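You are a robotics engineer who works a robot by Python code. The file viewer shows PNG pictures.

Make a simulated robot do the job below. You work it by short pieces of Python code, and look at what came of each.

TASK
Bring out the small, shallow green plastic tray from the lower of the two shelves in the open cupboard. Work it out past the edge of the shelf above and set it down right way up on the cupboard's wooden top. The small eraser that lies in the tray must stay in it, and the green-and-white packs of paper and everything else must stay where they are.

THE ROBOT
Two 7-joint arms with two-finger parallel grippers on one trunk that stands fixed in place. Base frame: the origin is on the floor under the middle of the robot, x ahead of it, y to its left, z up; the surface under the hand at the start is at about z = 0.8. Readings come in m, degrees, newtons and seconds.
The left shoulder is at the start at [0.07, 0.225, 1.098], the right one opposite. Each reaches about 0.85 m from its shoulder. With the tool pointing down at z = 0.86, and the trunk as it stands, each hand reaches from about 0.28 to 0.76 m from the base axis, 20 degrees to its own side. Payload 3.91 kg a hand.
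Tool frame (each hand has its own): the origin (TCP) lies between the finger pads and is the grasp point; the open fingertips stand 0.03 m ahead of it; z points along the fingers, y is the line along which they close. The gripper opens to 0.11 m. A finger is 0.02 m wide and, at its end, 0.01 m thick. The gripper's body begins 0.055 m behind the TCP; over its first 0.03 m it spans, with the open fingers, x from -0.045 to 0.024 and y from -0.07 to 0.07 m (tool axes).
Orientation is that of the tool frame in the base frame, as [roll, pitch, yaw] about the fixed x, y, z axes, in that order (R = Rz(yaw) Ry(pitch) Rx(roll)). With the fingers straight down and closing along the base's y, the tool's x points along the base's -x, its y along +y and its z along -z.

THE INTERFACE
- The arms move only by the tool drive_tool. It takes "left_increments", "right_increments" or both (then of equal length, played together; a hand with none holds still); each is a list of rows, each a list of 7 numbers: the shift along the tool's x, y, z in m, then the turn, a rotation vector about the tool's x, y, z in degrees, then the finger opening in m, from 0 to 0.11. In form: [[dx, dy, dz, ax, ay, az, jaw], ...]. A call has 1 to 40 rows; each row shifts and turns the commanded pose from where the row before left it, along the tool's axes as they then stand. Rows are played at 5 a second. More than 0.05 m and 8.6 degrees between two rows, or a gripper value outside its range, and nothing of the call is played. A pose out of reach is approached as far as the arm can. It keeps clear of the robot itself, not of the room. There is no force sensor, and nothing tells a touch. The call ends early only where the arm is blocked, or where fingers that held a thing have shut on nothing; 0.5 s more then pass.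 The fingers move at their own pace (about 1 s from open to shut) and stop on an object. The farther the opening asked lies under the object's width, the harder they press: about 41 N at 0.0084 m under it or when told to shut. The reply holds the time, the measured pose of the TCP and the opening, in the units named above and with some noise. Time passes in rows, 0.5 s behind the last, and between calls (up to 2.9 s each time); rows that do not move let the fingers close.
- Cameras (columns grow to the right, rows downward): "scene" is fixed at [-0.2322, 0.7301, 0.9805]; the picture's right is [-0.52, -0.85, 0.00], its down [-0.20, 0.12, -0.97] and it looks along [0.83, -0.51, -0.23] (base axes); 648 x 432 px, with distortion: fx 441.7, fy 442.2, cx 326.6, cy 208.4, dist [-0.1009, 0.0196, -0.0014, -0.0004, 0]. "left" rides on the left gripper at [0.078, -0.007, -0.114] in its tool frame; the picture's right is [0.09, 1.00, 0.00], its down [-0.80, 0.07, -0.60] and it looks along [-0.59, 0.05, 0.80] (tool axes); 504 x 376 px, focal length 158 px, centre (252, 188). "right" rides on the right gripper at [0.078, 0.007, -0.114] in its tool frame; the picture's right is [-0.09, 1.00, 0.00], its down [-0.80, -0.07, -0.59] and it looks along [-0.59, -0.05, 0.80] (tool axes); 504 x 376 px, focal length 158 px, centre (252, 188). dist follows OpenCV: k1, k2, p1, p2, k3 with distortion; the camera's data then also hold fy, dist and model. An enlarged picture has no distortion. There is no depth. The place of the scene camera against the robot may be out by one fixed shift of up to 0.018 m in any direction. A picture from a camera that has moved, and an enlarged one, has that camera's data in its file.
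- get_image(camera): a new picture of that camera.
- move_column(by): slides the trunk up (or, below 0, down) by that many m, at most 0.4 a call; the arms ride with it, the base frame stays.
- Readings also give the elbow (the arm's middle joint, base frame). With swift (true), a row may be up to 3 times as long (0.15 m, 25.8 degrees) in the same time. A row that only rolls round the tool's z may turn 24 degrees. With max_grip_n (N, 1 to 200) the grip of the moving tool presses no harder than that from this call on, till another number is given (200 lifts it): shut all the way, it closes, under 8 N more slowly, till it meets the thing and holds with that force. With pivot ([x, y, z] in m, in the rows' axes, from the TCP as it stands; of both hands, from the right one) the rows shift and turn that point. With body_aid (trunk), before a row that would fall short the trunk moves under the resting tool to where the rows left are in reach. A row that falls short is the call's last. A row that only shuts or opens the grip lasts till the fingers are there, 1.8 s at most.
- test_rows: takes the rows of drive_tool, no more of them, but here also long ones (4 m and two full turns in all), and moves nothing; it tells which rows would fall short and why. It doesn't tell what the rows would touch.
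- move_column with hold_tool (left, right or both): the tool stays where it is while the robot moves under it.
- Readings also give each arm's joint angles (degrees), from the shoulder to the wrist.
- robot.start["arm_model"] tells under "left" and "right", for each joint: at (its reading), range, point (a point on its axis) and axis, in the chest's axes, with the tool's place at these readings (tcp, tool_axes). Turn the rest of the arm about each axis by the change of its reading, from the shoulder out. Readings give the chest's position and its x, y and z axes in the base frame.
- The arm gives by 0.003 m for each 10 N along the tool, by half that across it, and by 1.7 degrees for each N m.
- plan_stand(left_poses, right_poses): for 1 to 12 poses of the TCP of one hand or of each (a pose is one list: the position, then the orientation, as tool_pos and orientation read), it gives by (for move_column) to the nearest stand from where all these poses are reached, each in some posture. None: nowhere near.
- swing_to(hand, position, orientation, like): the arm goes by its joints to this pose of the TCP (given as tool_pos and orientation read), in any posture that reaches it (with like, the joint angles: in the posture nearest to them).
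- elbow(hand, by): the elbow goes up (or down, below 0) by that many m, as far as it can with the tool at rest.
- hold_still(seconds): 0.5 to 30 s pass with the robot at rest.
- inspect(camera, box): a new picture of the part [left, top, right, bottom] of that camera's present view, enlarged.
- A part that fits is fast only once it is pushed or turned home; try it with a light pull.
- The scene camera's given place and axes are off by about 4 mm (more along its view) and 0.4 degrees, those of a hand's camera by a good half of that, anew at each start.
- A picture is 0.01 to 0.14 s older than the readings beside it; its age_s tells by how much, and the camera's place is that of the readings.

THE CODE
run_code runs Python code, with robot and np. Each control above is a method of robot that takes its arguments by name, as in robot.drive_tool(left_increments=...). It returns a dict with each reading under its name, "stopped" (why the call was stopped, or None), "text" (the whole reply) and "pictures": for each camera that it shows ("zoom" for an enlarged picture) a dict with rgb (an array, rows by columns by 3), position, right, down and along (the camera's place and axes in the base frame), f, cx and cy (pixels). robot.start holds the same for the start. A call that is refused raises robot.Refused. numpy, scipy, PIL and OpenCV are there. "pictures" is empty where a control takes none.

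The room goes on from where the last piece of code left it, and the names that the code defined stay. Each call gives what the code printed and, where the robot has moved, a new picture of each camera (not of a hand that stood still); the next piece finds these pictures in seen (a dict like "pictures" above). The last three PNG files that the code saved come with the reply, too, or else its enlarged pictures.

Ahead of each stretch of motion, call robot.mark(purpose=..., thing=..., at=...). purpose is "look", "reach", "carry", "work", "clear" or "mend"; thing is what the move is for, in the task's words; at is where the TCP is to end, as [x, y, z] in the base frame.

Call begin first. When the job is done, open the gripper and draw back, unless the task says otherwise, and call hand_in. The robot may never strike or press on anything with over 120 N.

Request:
begin()

```text
The code runs in /workdir/runs/start0.
time_s: 0.0
left_tool_pos: [0.4235, 0.2868, 1.0793]
left_orientation: [-180.0, 0.0, -180.0]
left_finger_gap: 0.1099
left_joint angles: [-13.7, 141.6, 33.3, 106.7, -81.7, 50.1, 132.8]
left_elbow: [0.143, 0.4027, 1.3299]
right_tool_pos: [0.5029, -0.0926, 1.0286]
right_orientation: [-179.9, -0.1, -179.9]
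right_finger_gap: 0.1101
right_joint angles: [132.6, 18.5, -115.2, 86.8, -83.7, 40.2, 151.5]
right_elbow: [0.2921, -0.3024, 1.2863]
trunk travel left (down, up): [-0.593, 0.347]
chest position: [0.0043, 0.0012, 1.0985]
chest axes: [[1.0, 0.0, -0.0038], [0.0, 1.0, -0.0008], [0.0038, 0.0008, 1.0]]
at 0 s; pictures: scene, right, left
```

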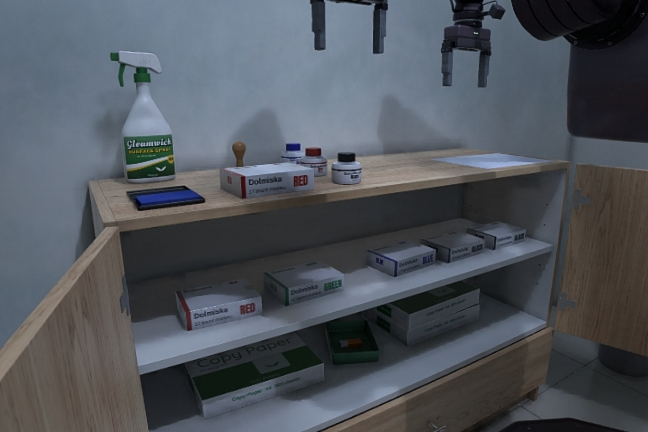

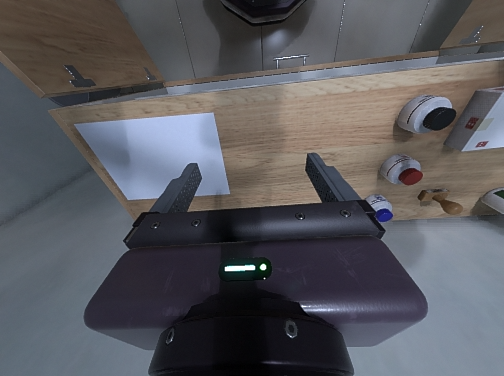

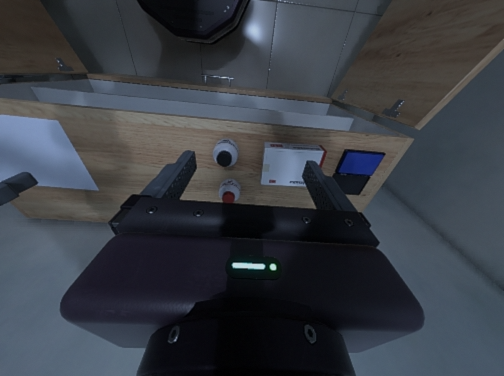

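```python
import json
s=robot.start
for k,v in s.items():
    if k not in('pictures','text'): print(k,v)
for k,p in s['pictures'].items():
    print(k,{a:b for a,b in p.items() if a!='rgb'})
r=robot.inspect(camera='scene',box=[280,270,440,390])
print(r['text'])
print({a:b for a,b in r['pictures']['zoom'].items() if a!='rgb'}, r['pictures']['zoom']['rgb'].shape)
z1=r['pictures']['zoom']
r=robot.inspect(camera='scene',box=[60,130,400,432]); z2=r['pictures']['zoom']
r=robot.inspect(camera='scene',box=[320,130,648,432]); z3=r['pictures']['zoom']
```

```text
stopped None
time_s 0.0
left_tool_pos [0.4235, 0.2868, 1.0793]
left_orientation [-180.0, 0.0, -180.0]
left_finger_gap 0.1099
left_joint angles [-13.7, 141.6, 33.3, 106.7, -81.7, 50.1, 132.8]
left_elbow [0.143, 0.4027, 1.3299]
right_tool_pos [0.5029, -0.0926, 1.0286]
right_orientation [-179.9, -0.1, -179.9]
right_finger_gap 0.1101
right_joint angles [132.6, 18.5, -115.2, 86.8, -83.7, 40.2, 151.5]
right_elbow [0.2921, -0.3024, 1.2863]
trunk travel left (down, up) [-0.593, 0.347]
chest position [0.0043, 0.0012, 1.0985]
chest axes [[1.0, 0.0, -0.0038], [0.0, 1.0, -0.0008], [0.0038, 0.0008, 1.0]]
arm_model {'left': {'at': [-13.65, 141.63, 33.31, 106.66, -81.75, 50.08, 132.75], 'range': [[-66.0, 170.0], [-23.0, 147.0], [-147.0, 147.0], [2.0, 144.0], [-84.0, 84.0], [-115.0, 115.0], [-172.0, 172.0]], 'point': [[0.0658, 0.1541, 0.0006], [0.0658, 0.2241, 0.0006], [0.0822, 0.2799, 0.0693], [0.1383, 0.4015, 0.2323], [0.3756, 0.2427, 0.2228], [0.4149, 0.285, 0.175], [0.4153, 0.285, 0.12]], 'axis': [[0.0, -1.0, -0.0008], [0.9726, 0.0002, -0.2324], [-0.1822, -0.6201, -0.7631], [0.4137, 0.6557, -0.6316], [-0.4302, -0.4706, -0.7704], [-0.7347, 0.6784, -0.0042], [-0.0067, -0.0012, 1.0]], 'slides': [False, False, False, False, False, False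, False], 'tcp': [0.4162, 0.2852, -0.015], 'tool_axes': [[-1.0, -0.0006, -0.0067], [-0.0006, 1.0, 0.0012], [0.0067, 0.0012, -1.0]]}, 'right': {'at': [132.6, 18.51, -115.15, 86.84, -83.71, 40.2, 151.51], 'range': [[-66.0, 170.0], [-23.0, 147.0], [-147.0, 147.0], [2.0, 144.0], [-84.0, 84.0], [-115.0, 115.0], [-172.0, 172.0]], 'point': [[0.0658, -0.1559, 0.0003], [0.0658, -0.2259, 0.0003], [0.1284, -0.2545, 0.0582], [0.2845, -0.3041, 0.1912], [0.4509, -0.0721, 0.1814], [0.4938, -0.0952, 0.1244], [0.4942, -0.0952, 0.0694]], 'axis': [[0.0, -1.0, -0.0008], [0.6797, 0.0006, -0.7335], [0.6956, -0.318, 0.6443], [-0.5162, 0.4025, 0.756], [0.667, -0.3648, 0.6497], [0.4775, 0.8786, 0.0031], [0.0063, 0.0001, -1.0]], 'slides': [False, False, False, False, False, False, False], 'tcp': [0.495, -0.0952, -0.0656], 'tool_axes': [[-1.0, 0.0006, -0.0063], [0.0006, 1.0, 0.0001], [0.0063, 0.0001, -1.0]]}}
scene {'position': array([-0.2322,  0.7301,  0.9805]), 'right': array([-0.5201, -0.8541,  0.    ]), 'down': array([-0.197 ,  0.1199, -0.973 ]), 'along': array([ 0.8311, -0.5061, -0.2306]), 'f': 441.7, 'cx': 326.6, 'cy': 208.4, 'fy': 442.2, 'dist': array([-0.1009,  0.0196, -0.0014, -0.0004,  0.    ]), 'model': 'radial', 'age_s': 0.098}
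right {'position': array([ 0.4246, -0.0854,  1.1422]), 'right': array([ 0.0882,  0.9961, -0.0013]), 'down': array([ 0.8028, -0.0703,  0.5922]), 'along': array([ 0.5898, -0.0532, -0.8058]), 'f': 158.1, 'cx': 252.0, 'cy': 188.0, 'age_s': 0.115}
left {'position': array([0.3474, 0.2802, 1.193 ]), 'right': array([-8.820e-02,  9.961e-01,  6.000e-04]), 'down': array([0.8025, 0.0708, 0.5925]), 'along': array([ 0.59  ,  0.0528, -0.8056]), 'f': 158.1, 'cx': 252.0, 'cy': 188.0, 'age_s': 0.126}
3.51 times; it has an f, cx and cy of its own
{'position': array([-0.2322,  0.7301,  0.9805]), 'right': array([-0.5201, -0.8541,  0.    ]), 'down': array([-0.197 ,  0.1199, -0.973 ]), 'along': array([ 0.8311, -0.5061, -0.2306]), 'f': 1548.5, 'cx': 203.2, 'cy': -216.5, 'age_s': 0.098} (436, 648, 3)
at 0 s; pictures: 002_zoom.png, 003_zoom.png, 004_zoom.png
```

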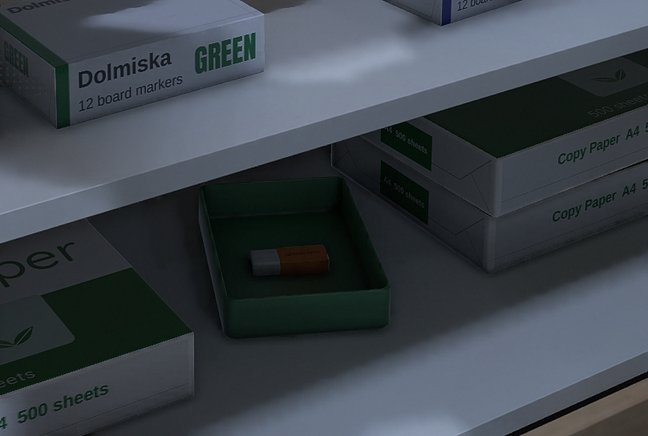

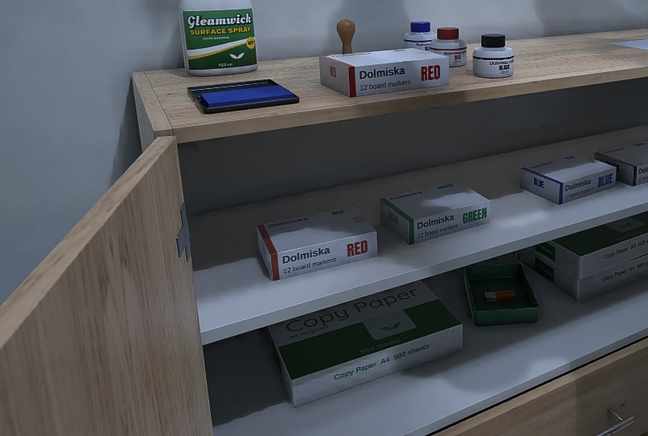

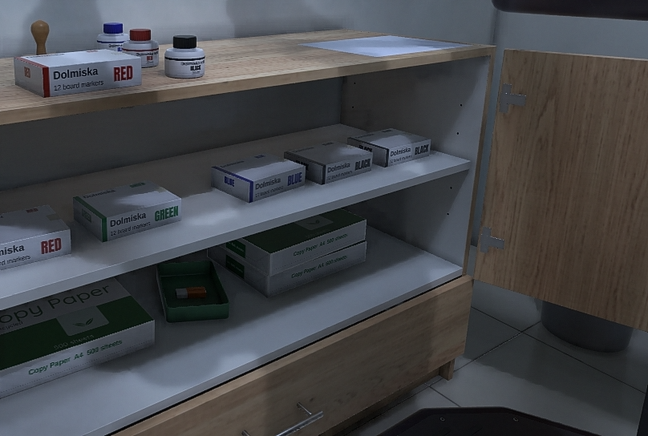

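```python
import cv2
from PIL import Image, ImageDraw
from scipy.spatial.transform import Rotation as Rot
np.set_printoptions(precision=4,suppress=True)
def ray(p,u,v):
    if 'dist' in p:
        K=np.array([[p['f'],0,p['cx']],[0,p.get('fy',p['f']),p['cy']],[0,0,1]])
        x,y=cv2.undistortPoints(np.array([[[u,v]]],float),K,np.array(p['dist']))[0,0]
    else:
        x,y=(u-p['cx'])/p['f'],(v-p['cy'])/p['f']
    d=np.array(p['along'])+x*np.array(p['right'])+y*np.array(p['down'])
    return np.array(p['position']),d/np.linalg.norm(d)
def hit(p,u,v,val,ax=2):
    o,d=ray(p,u,v); return o+d*(val-o[ax])/d[ax]
def proj(p,X):
    X=np.atleast_2d(X)-np.array(p['position'])
    z=X@np.array(p['along']); x=X@np.array(p['right'])/z; y=X@np.array(p['down'])/z
    if 'dist' in p:
        k1,k2,p1,p2,k3=p['dist']; r2=x*x+y*y; k=1+k1*r2+k2*r2*r2+k3*r2**3
        x,y=x*k+2*p1*x*y+p2*(r2+2*x*x), y*k+p1*(r2+2*y*y)+2*p2*x*y
    return np.c_[p['cx']+p['f']*x,p['cy']+p.get('fy',p['f'])*y]
def tri(*obs):
    A=np.zeros((3,3));b=np.zeros(3);R=[]
    for p,u,v in obs:
        o,d=ray(p,u,v);M=np.eye(3)-np.outer(d,d);A+=M;b+=M@o;R.append((o,M))
    X=np.linalg.solve(A,b)
    return X,[round(float(np.linalg.norm(M@(X-o))),4) for o,M in R]
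def show(p,name,scale=2,gamma=0.65,grid=50,pts=None,lines=None):
    a=(255*(p['rgb']/255.)**gamma).astype(np.uint8)
    im=Image.fromarray(a).resize((a.shape[1]*scale,a.shape[0]*scale),Image.BICUBIC)
    d=ImageDraw.Draw(im)
    f=lambda q:((q[0]+.5)*scale,(q[1]+.5)*scale)
    if grid:
        for x in range(0,a.shape[1],grid):
            d.text((x*scale+2,0),str(x),fill=(255,255,0))
            for y in range(0,a.shape[0],grid):
                cx,cy=f((x,y)); d.line([cx-3,cy,cx+3,cy],fill=(255,255,0)); d.line([cx,cy-3,cx,cy+3],fill=(255,255,0))
        for y in range(0,a.shape[0],grid): d.text((0,y*scale+2),str(y),fill=(255,255,0))
    if pts is not None:
        for q in proj(p,np.array(pts)):
            cx,cy=f(q); d.ellipse([cx-3,cy-3,cx+3,cy+3],outline=(255,0,0))
    if lines is not None:
        for L in lines:
            d.line([f(q) for q in proj(p,np.array(L))],fill=(255,0,255))
    im.save(name)
S0=s['pictures']['scene'];L0=s['pictures']['left'];R0=s['pictures']['right']
show(S0,'a.png');show(L0,'b.png',3);show(R0,'c.png',3)
```

```text
at 0 s; pictures: a.png, b.png, c.png
```

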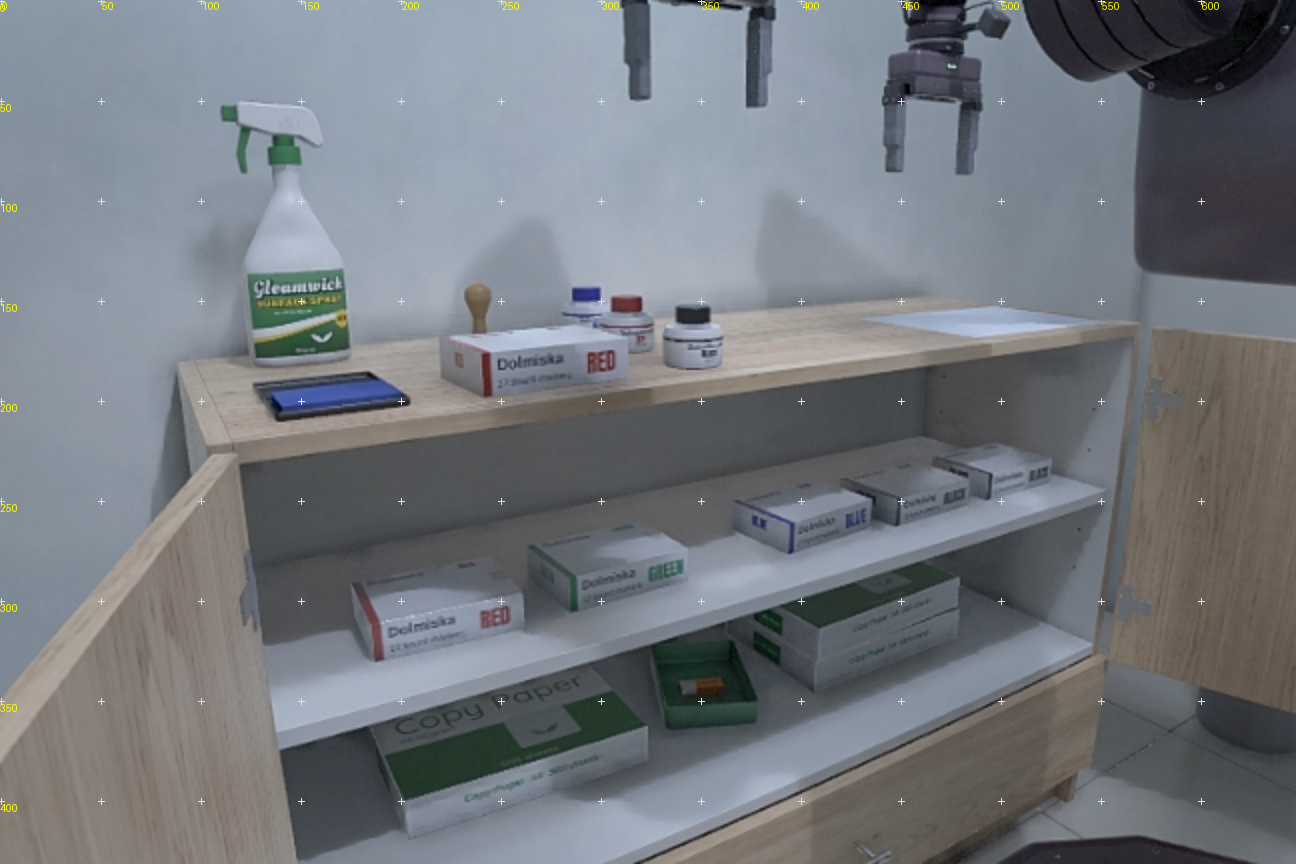

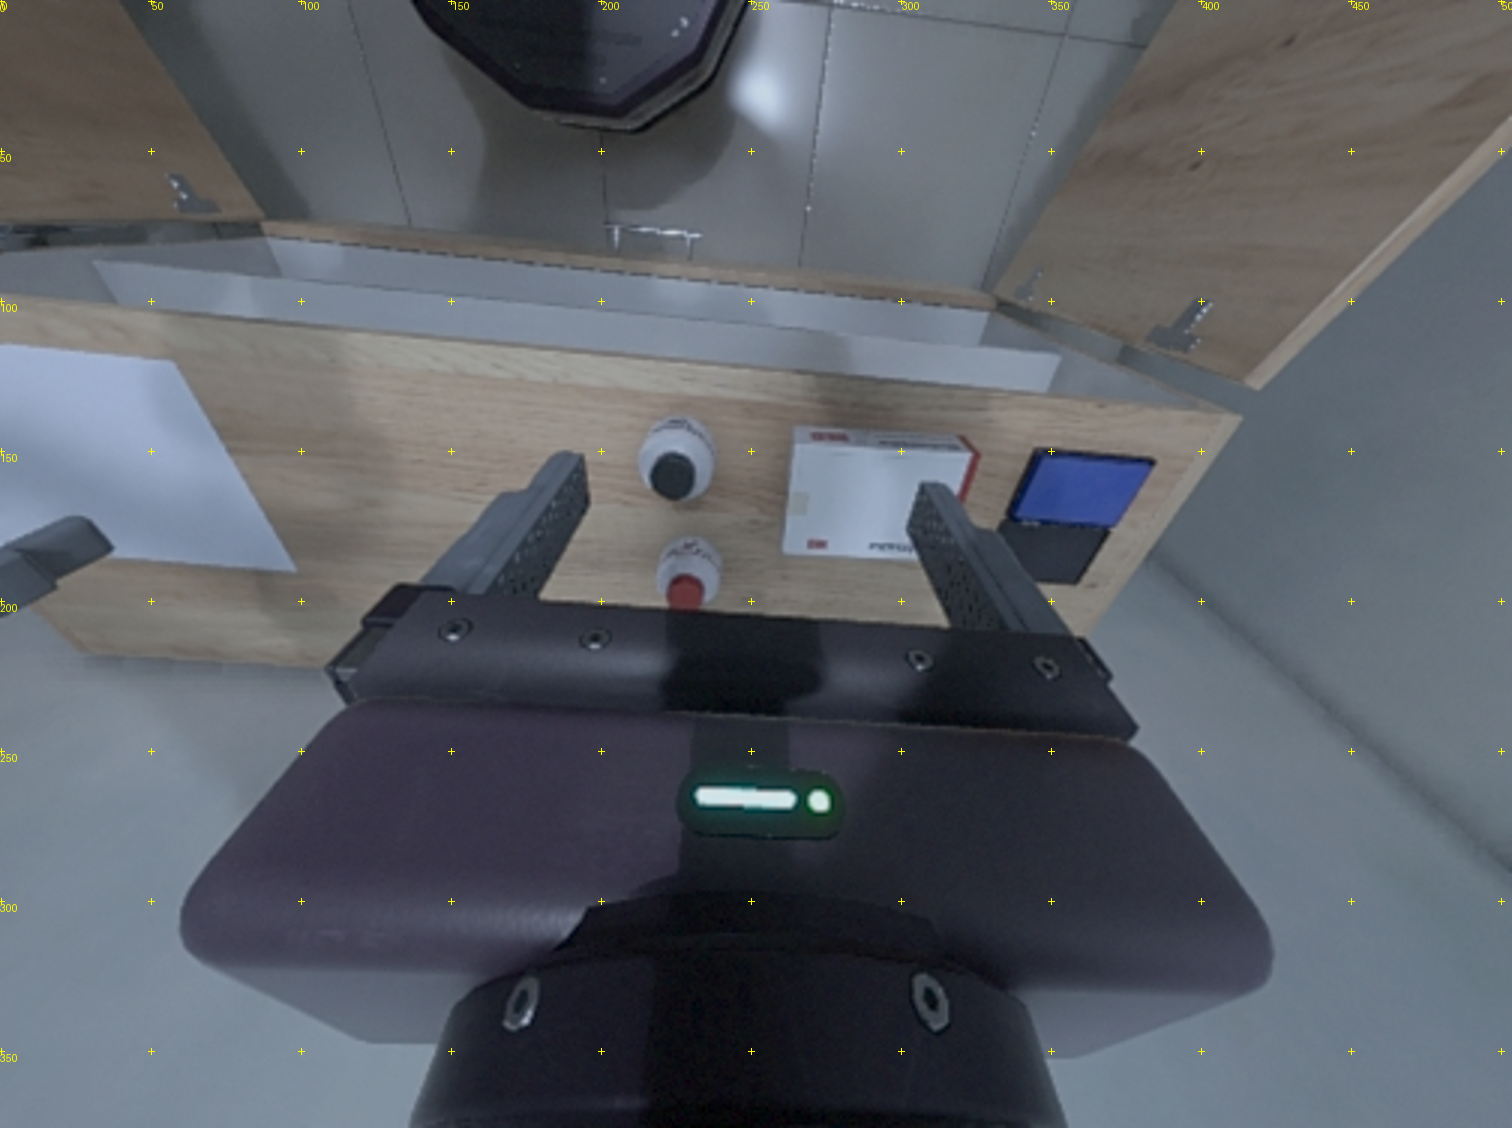

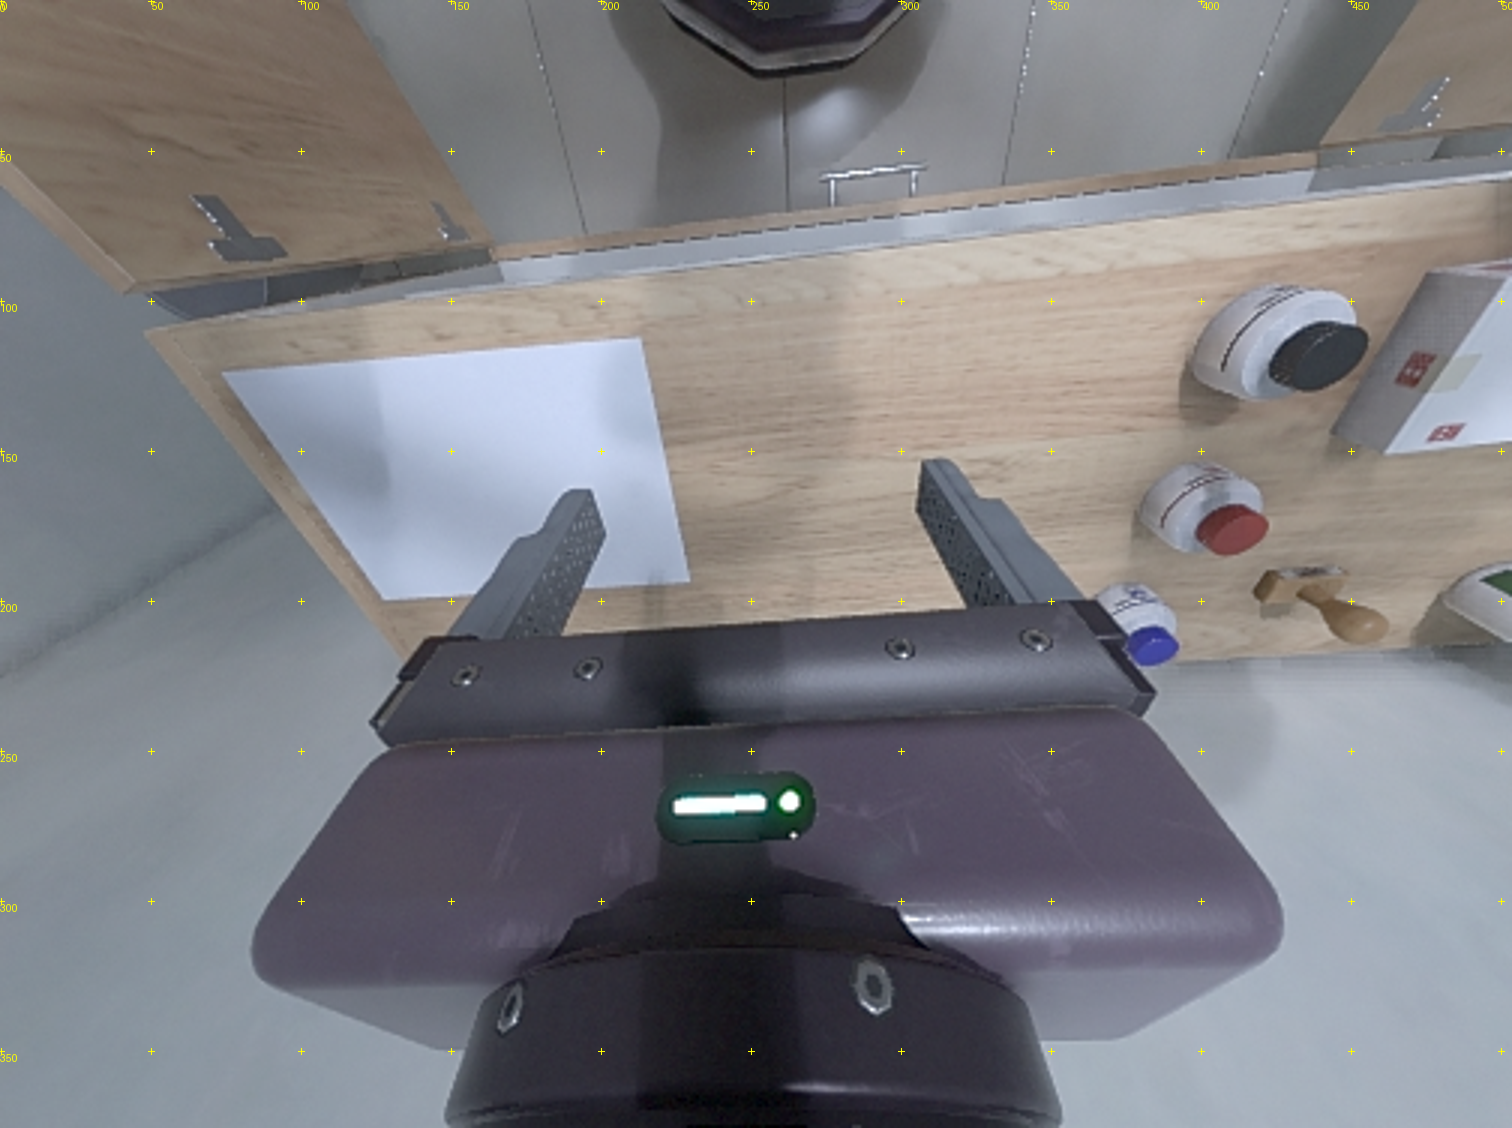

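```python
def o(p,X,Y,sc): return (p,X/sc-.5,Y/sc-.5)
Sx=lambda X,Y:o(S0,X,Y,2); Lx=lambda X,Y:o(L0,X,Y,3); Rx=lambda X,Y:o(R0,X,Y,3)
print('sheet FL',tri(Lx(174,361),Rx(640,338)),tri(Lx(174,361),Rx(640,338),Sx(975,338)))
print('sheet BL',tri(Lx(297,572),Rx(690,581)),tri(Lx(297,572),Rx(690,581),Sx(864,319)))
print('black cap',tri(Lx(672,477),Rx(1325,356)),tri(Lx(672,477),Rx(1325,356),Sx(693,307)))
print('red cap',tri(Lx(685,594),Rx(1235,530)),tri(Lx(685,594),Rx(1235,530),Sx(627,297)))
print('top FL',tri(Lx(1243,416),Sx(208,446)))
print('top FR',tri(Rx(144,331),Sx(1139,323)))
print('upshelf FL',tri(Lx(1061,355),Sx(278,735)))
print('upshelf FR',tri(Lx(93,261),Sx(1106,490)))
print('lowshelf FR',tri(Lx(268,237),Sx(1092,645)),tri(Rx(497,262),Sx(1092,645)),tri(Rx(497,262),Lx(268,237)))
print('lowshelf FL',tri(Lx(990,311),Rx(1313,170)))
print('fingers',proj(S0,[[.4235,.2868+.06,1.0493],[.4235,.2868-.06,1.0493],[.5029,-.0926+.06,.9986],[.5029,-.0926-.06,.9986]])*2+1)
```

```text
sheet FL (array([ 0.4812, -0.1704,  0.7952]), [0.0017, 0.0017]) (array([ 0.4749, -0.1588,  0.8212]), [0.0118, 0.0059, 0.0081])
sheet BL (array([ 0.6876, -0.1716,  0.7986]), [0.0006, 0.0006]) (array([ 0.6687, -0.1594,  0.8242]), [0.0119, 0.0057, 0.0078])
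black cap (array([0.5159, 0.2286, 0.8551]), [0.0002, 0.0002]) (array([0.5123, 0.226 , 0.8724]), [0.0068, 0.0109, 0.0114])
red cap (array([0.6343, 0.2383, 0.8537]), [0.0001, 0.0001]) (array([0.6271, 0.236 , 0.8715]), [0.007, 0.0119, 0.0139])
top FL (array([0.444 , 0.6897, 0.8137]), [0.0055, 0.0055])
top FR (array([ 0.4416, -0.4673,  0.8288]), [0.008, 0.008])
upshelf FL (array([0.4524, 0.6684, 0.5681]), [0.0026, 0.0026])
upshelf FR (array([ 0.4437, -0.437 ,  0.5884]), [0.0085, 0.0085])
lowshelf FR (array([ 0.4302, -0.4372,  0.3488]), [0.0067, 0.0067]) (array([ 0.4414, -0.4643,  0.338 ]), [0.0025, 0.0025]) (array([ 0.4434, -0.4927,  0.2744]), [0.0015, 0.0015])
lowshelf FL (array([0.4407, 0.6866, 0.2854]), [0.0005, 0.0005])
fingers [[637.6492 124.5827]
 [753.1842 131.4573]
 [890.457  194.4375]
 [960.1267 196.409 ]]
at 0 s; pictures: none, as the robot has not moved
```

```python
def zoom(cam,box,name,scale=2,gamma=.65,**k):
    p=robot.inspect(camera=cam,box=box)['pictures']['zoom']; show(p,name,scale,gamma,**k); return p
ZA=zoom('scene',[300,0,510,140],'a.png')
ZB=zoom('scene',[400,130,610,270],'b.png')
ZC=zoom('scene',[400,240,610,380],'c.png')
```

```text
at 0 s; pictures: a.png, b.png, c.png
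```

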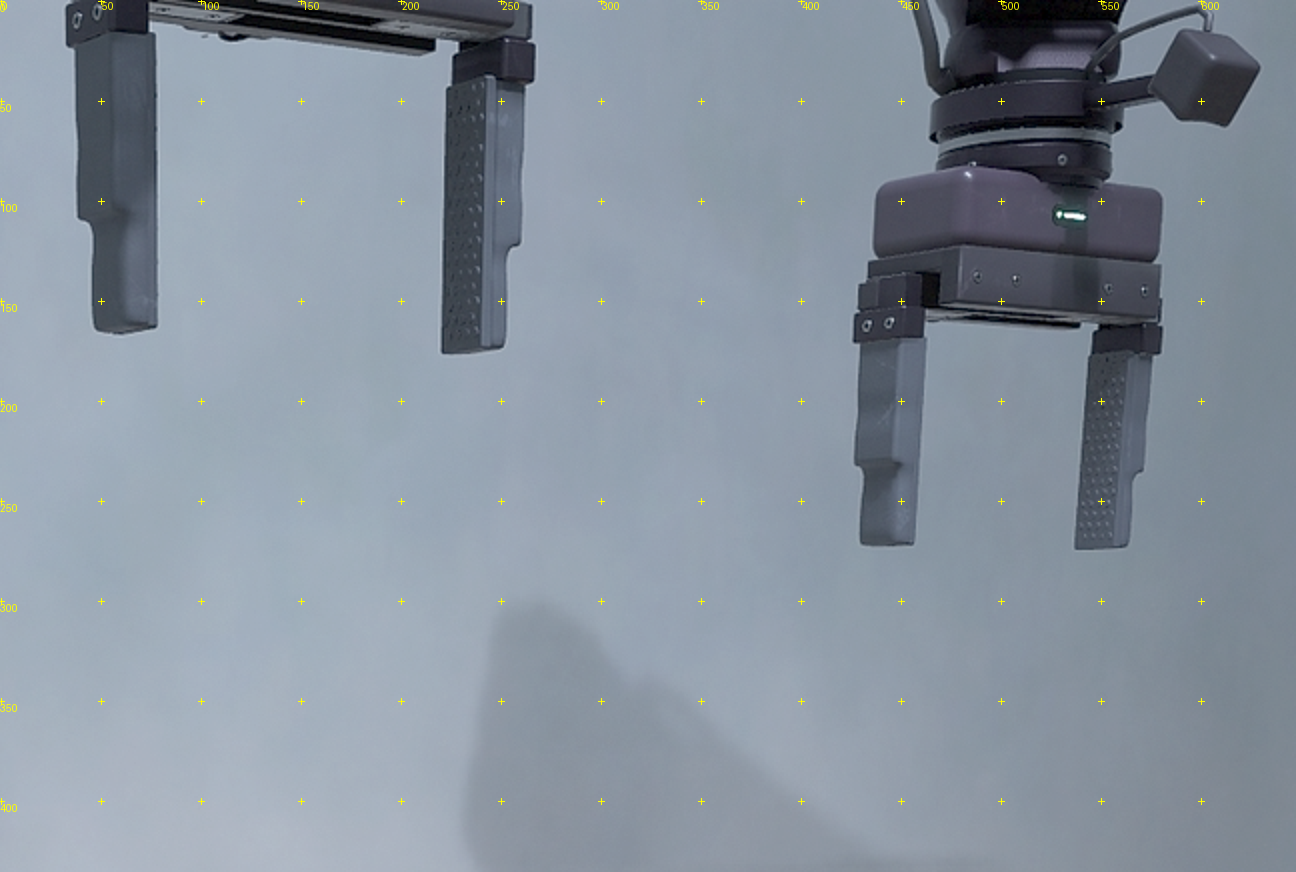

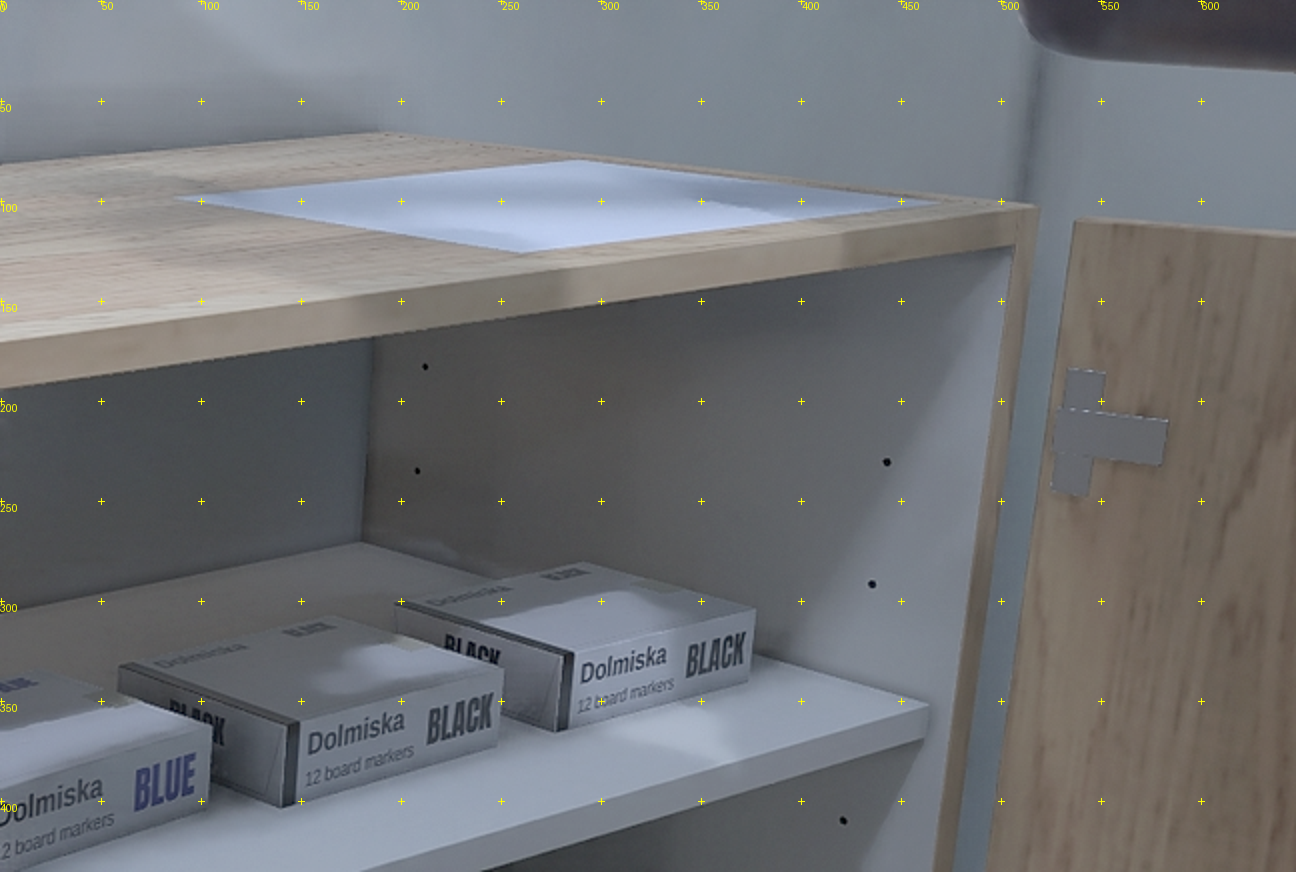

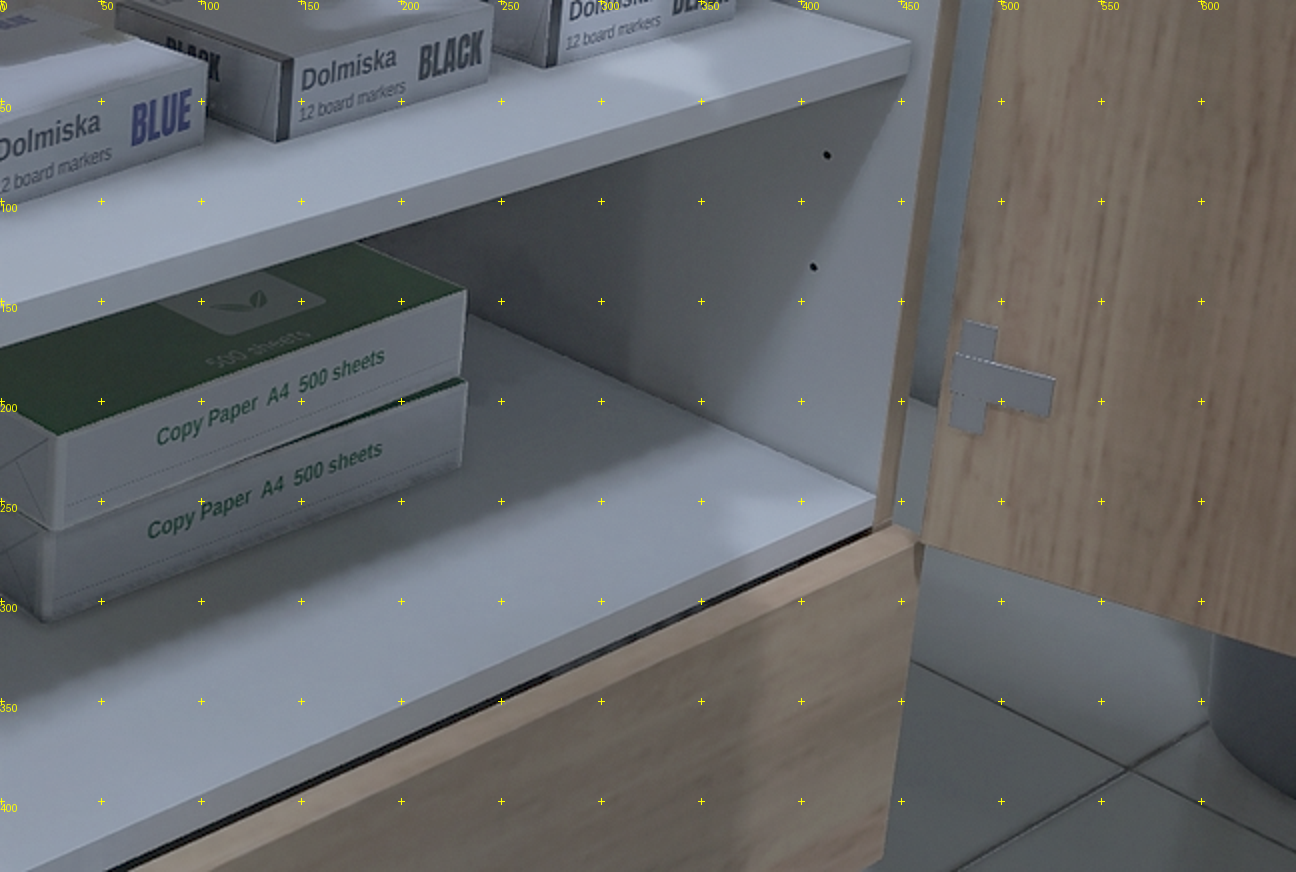

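```python
ZD=zoom('scene',[70,130,280,270],'a.png')
ZE=zoom('scene',[200,110,380,230],'b.png')
ZF=zoom('scene',[120,292,330,432],'c.png',gamma=.55)
```

```text
at 0 s; pictures: a.png, b.png, c.png
```

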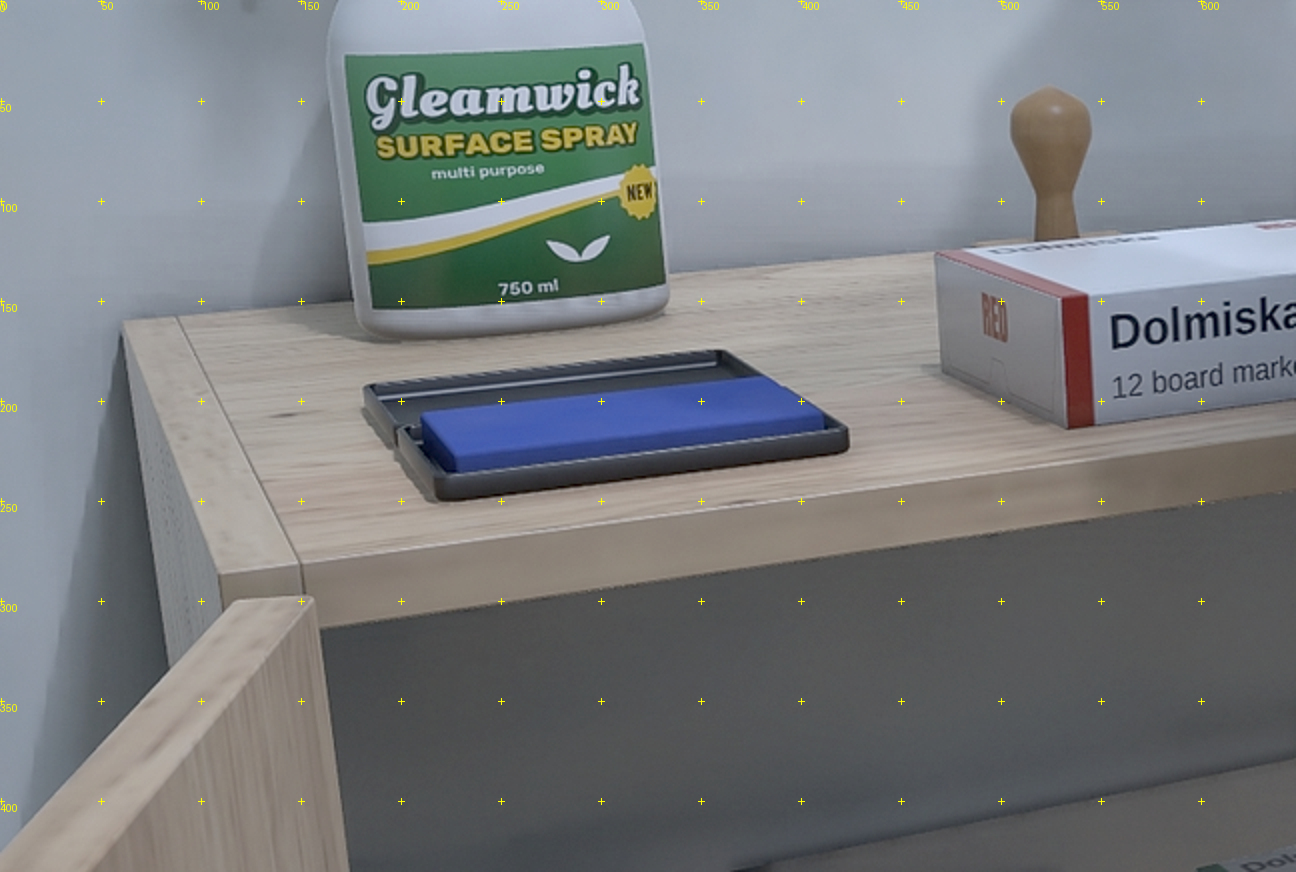

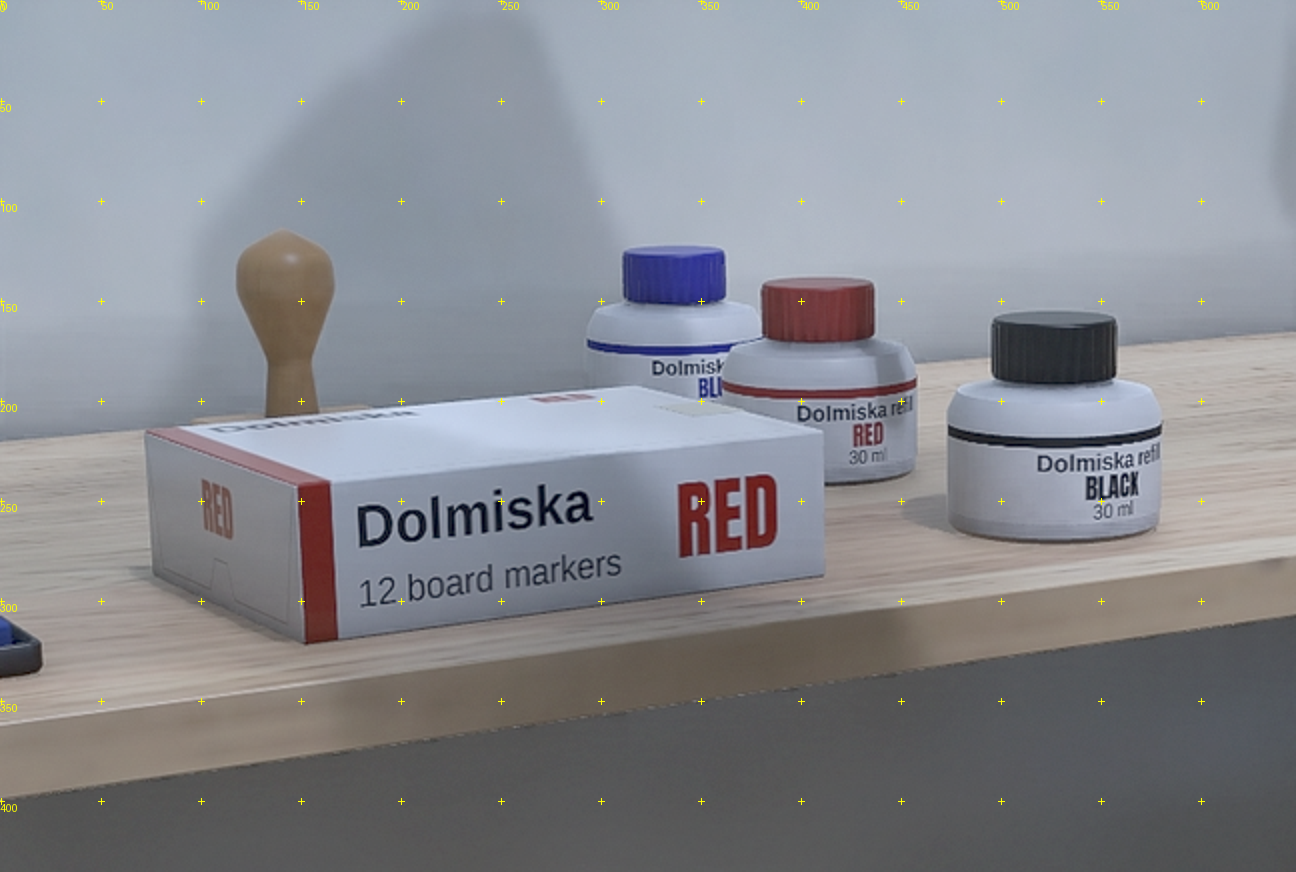

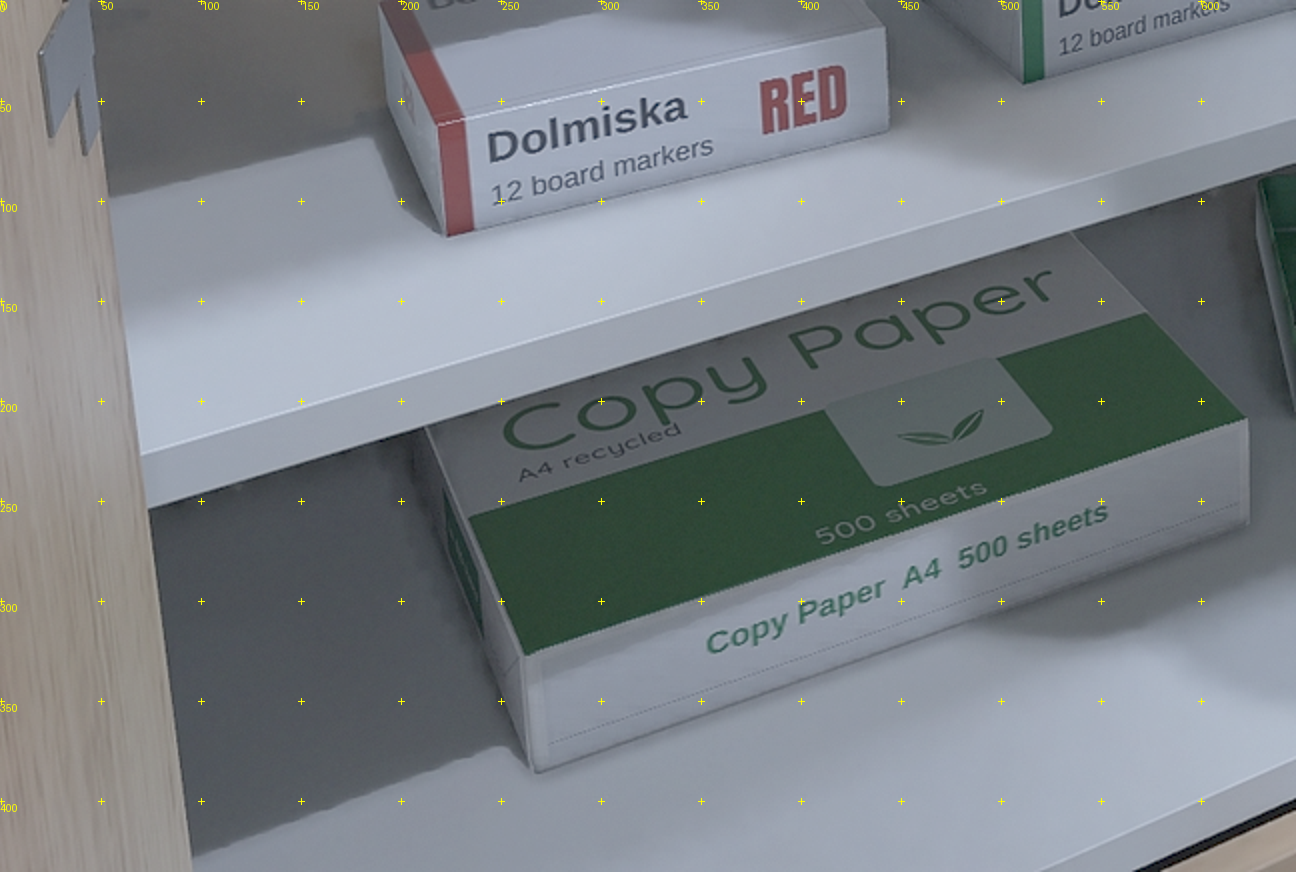

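```python
LA=zoom('left',[0,60,180,200],'a.png',3)
LB=zoom('left',[170,65,350,205],'b.png',3)
LC=zoom('left',[280,70,440,195],'c.png',3)
```

```text
at 0 s; pictures: a.png, b.png, c.png
```

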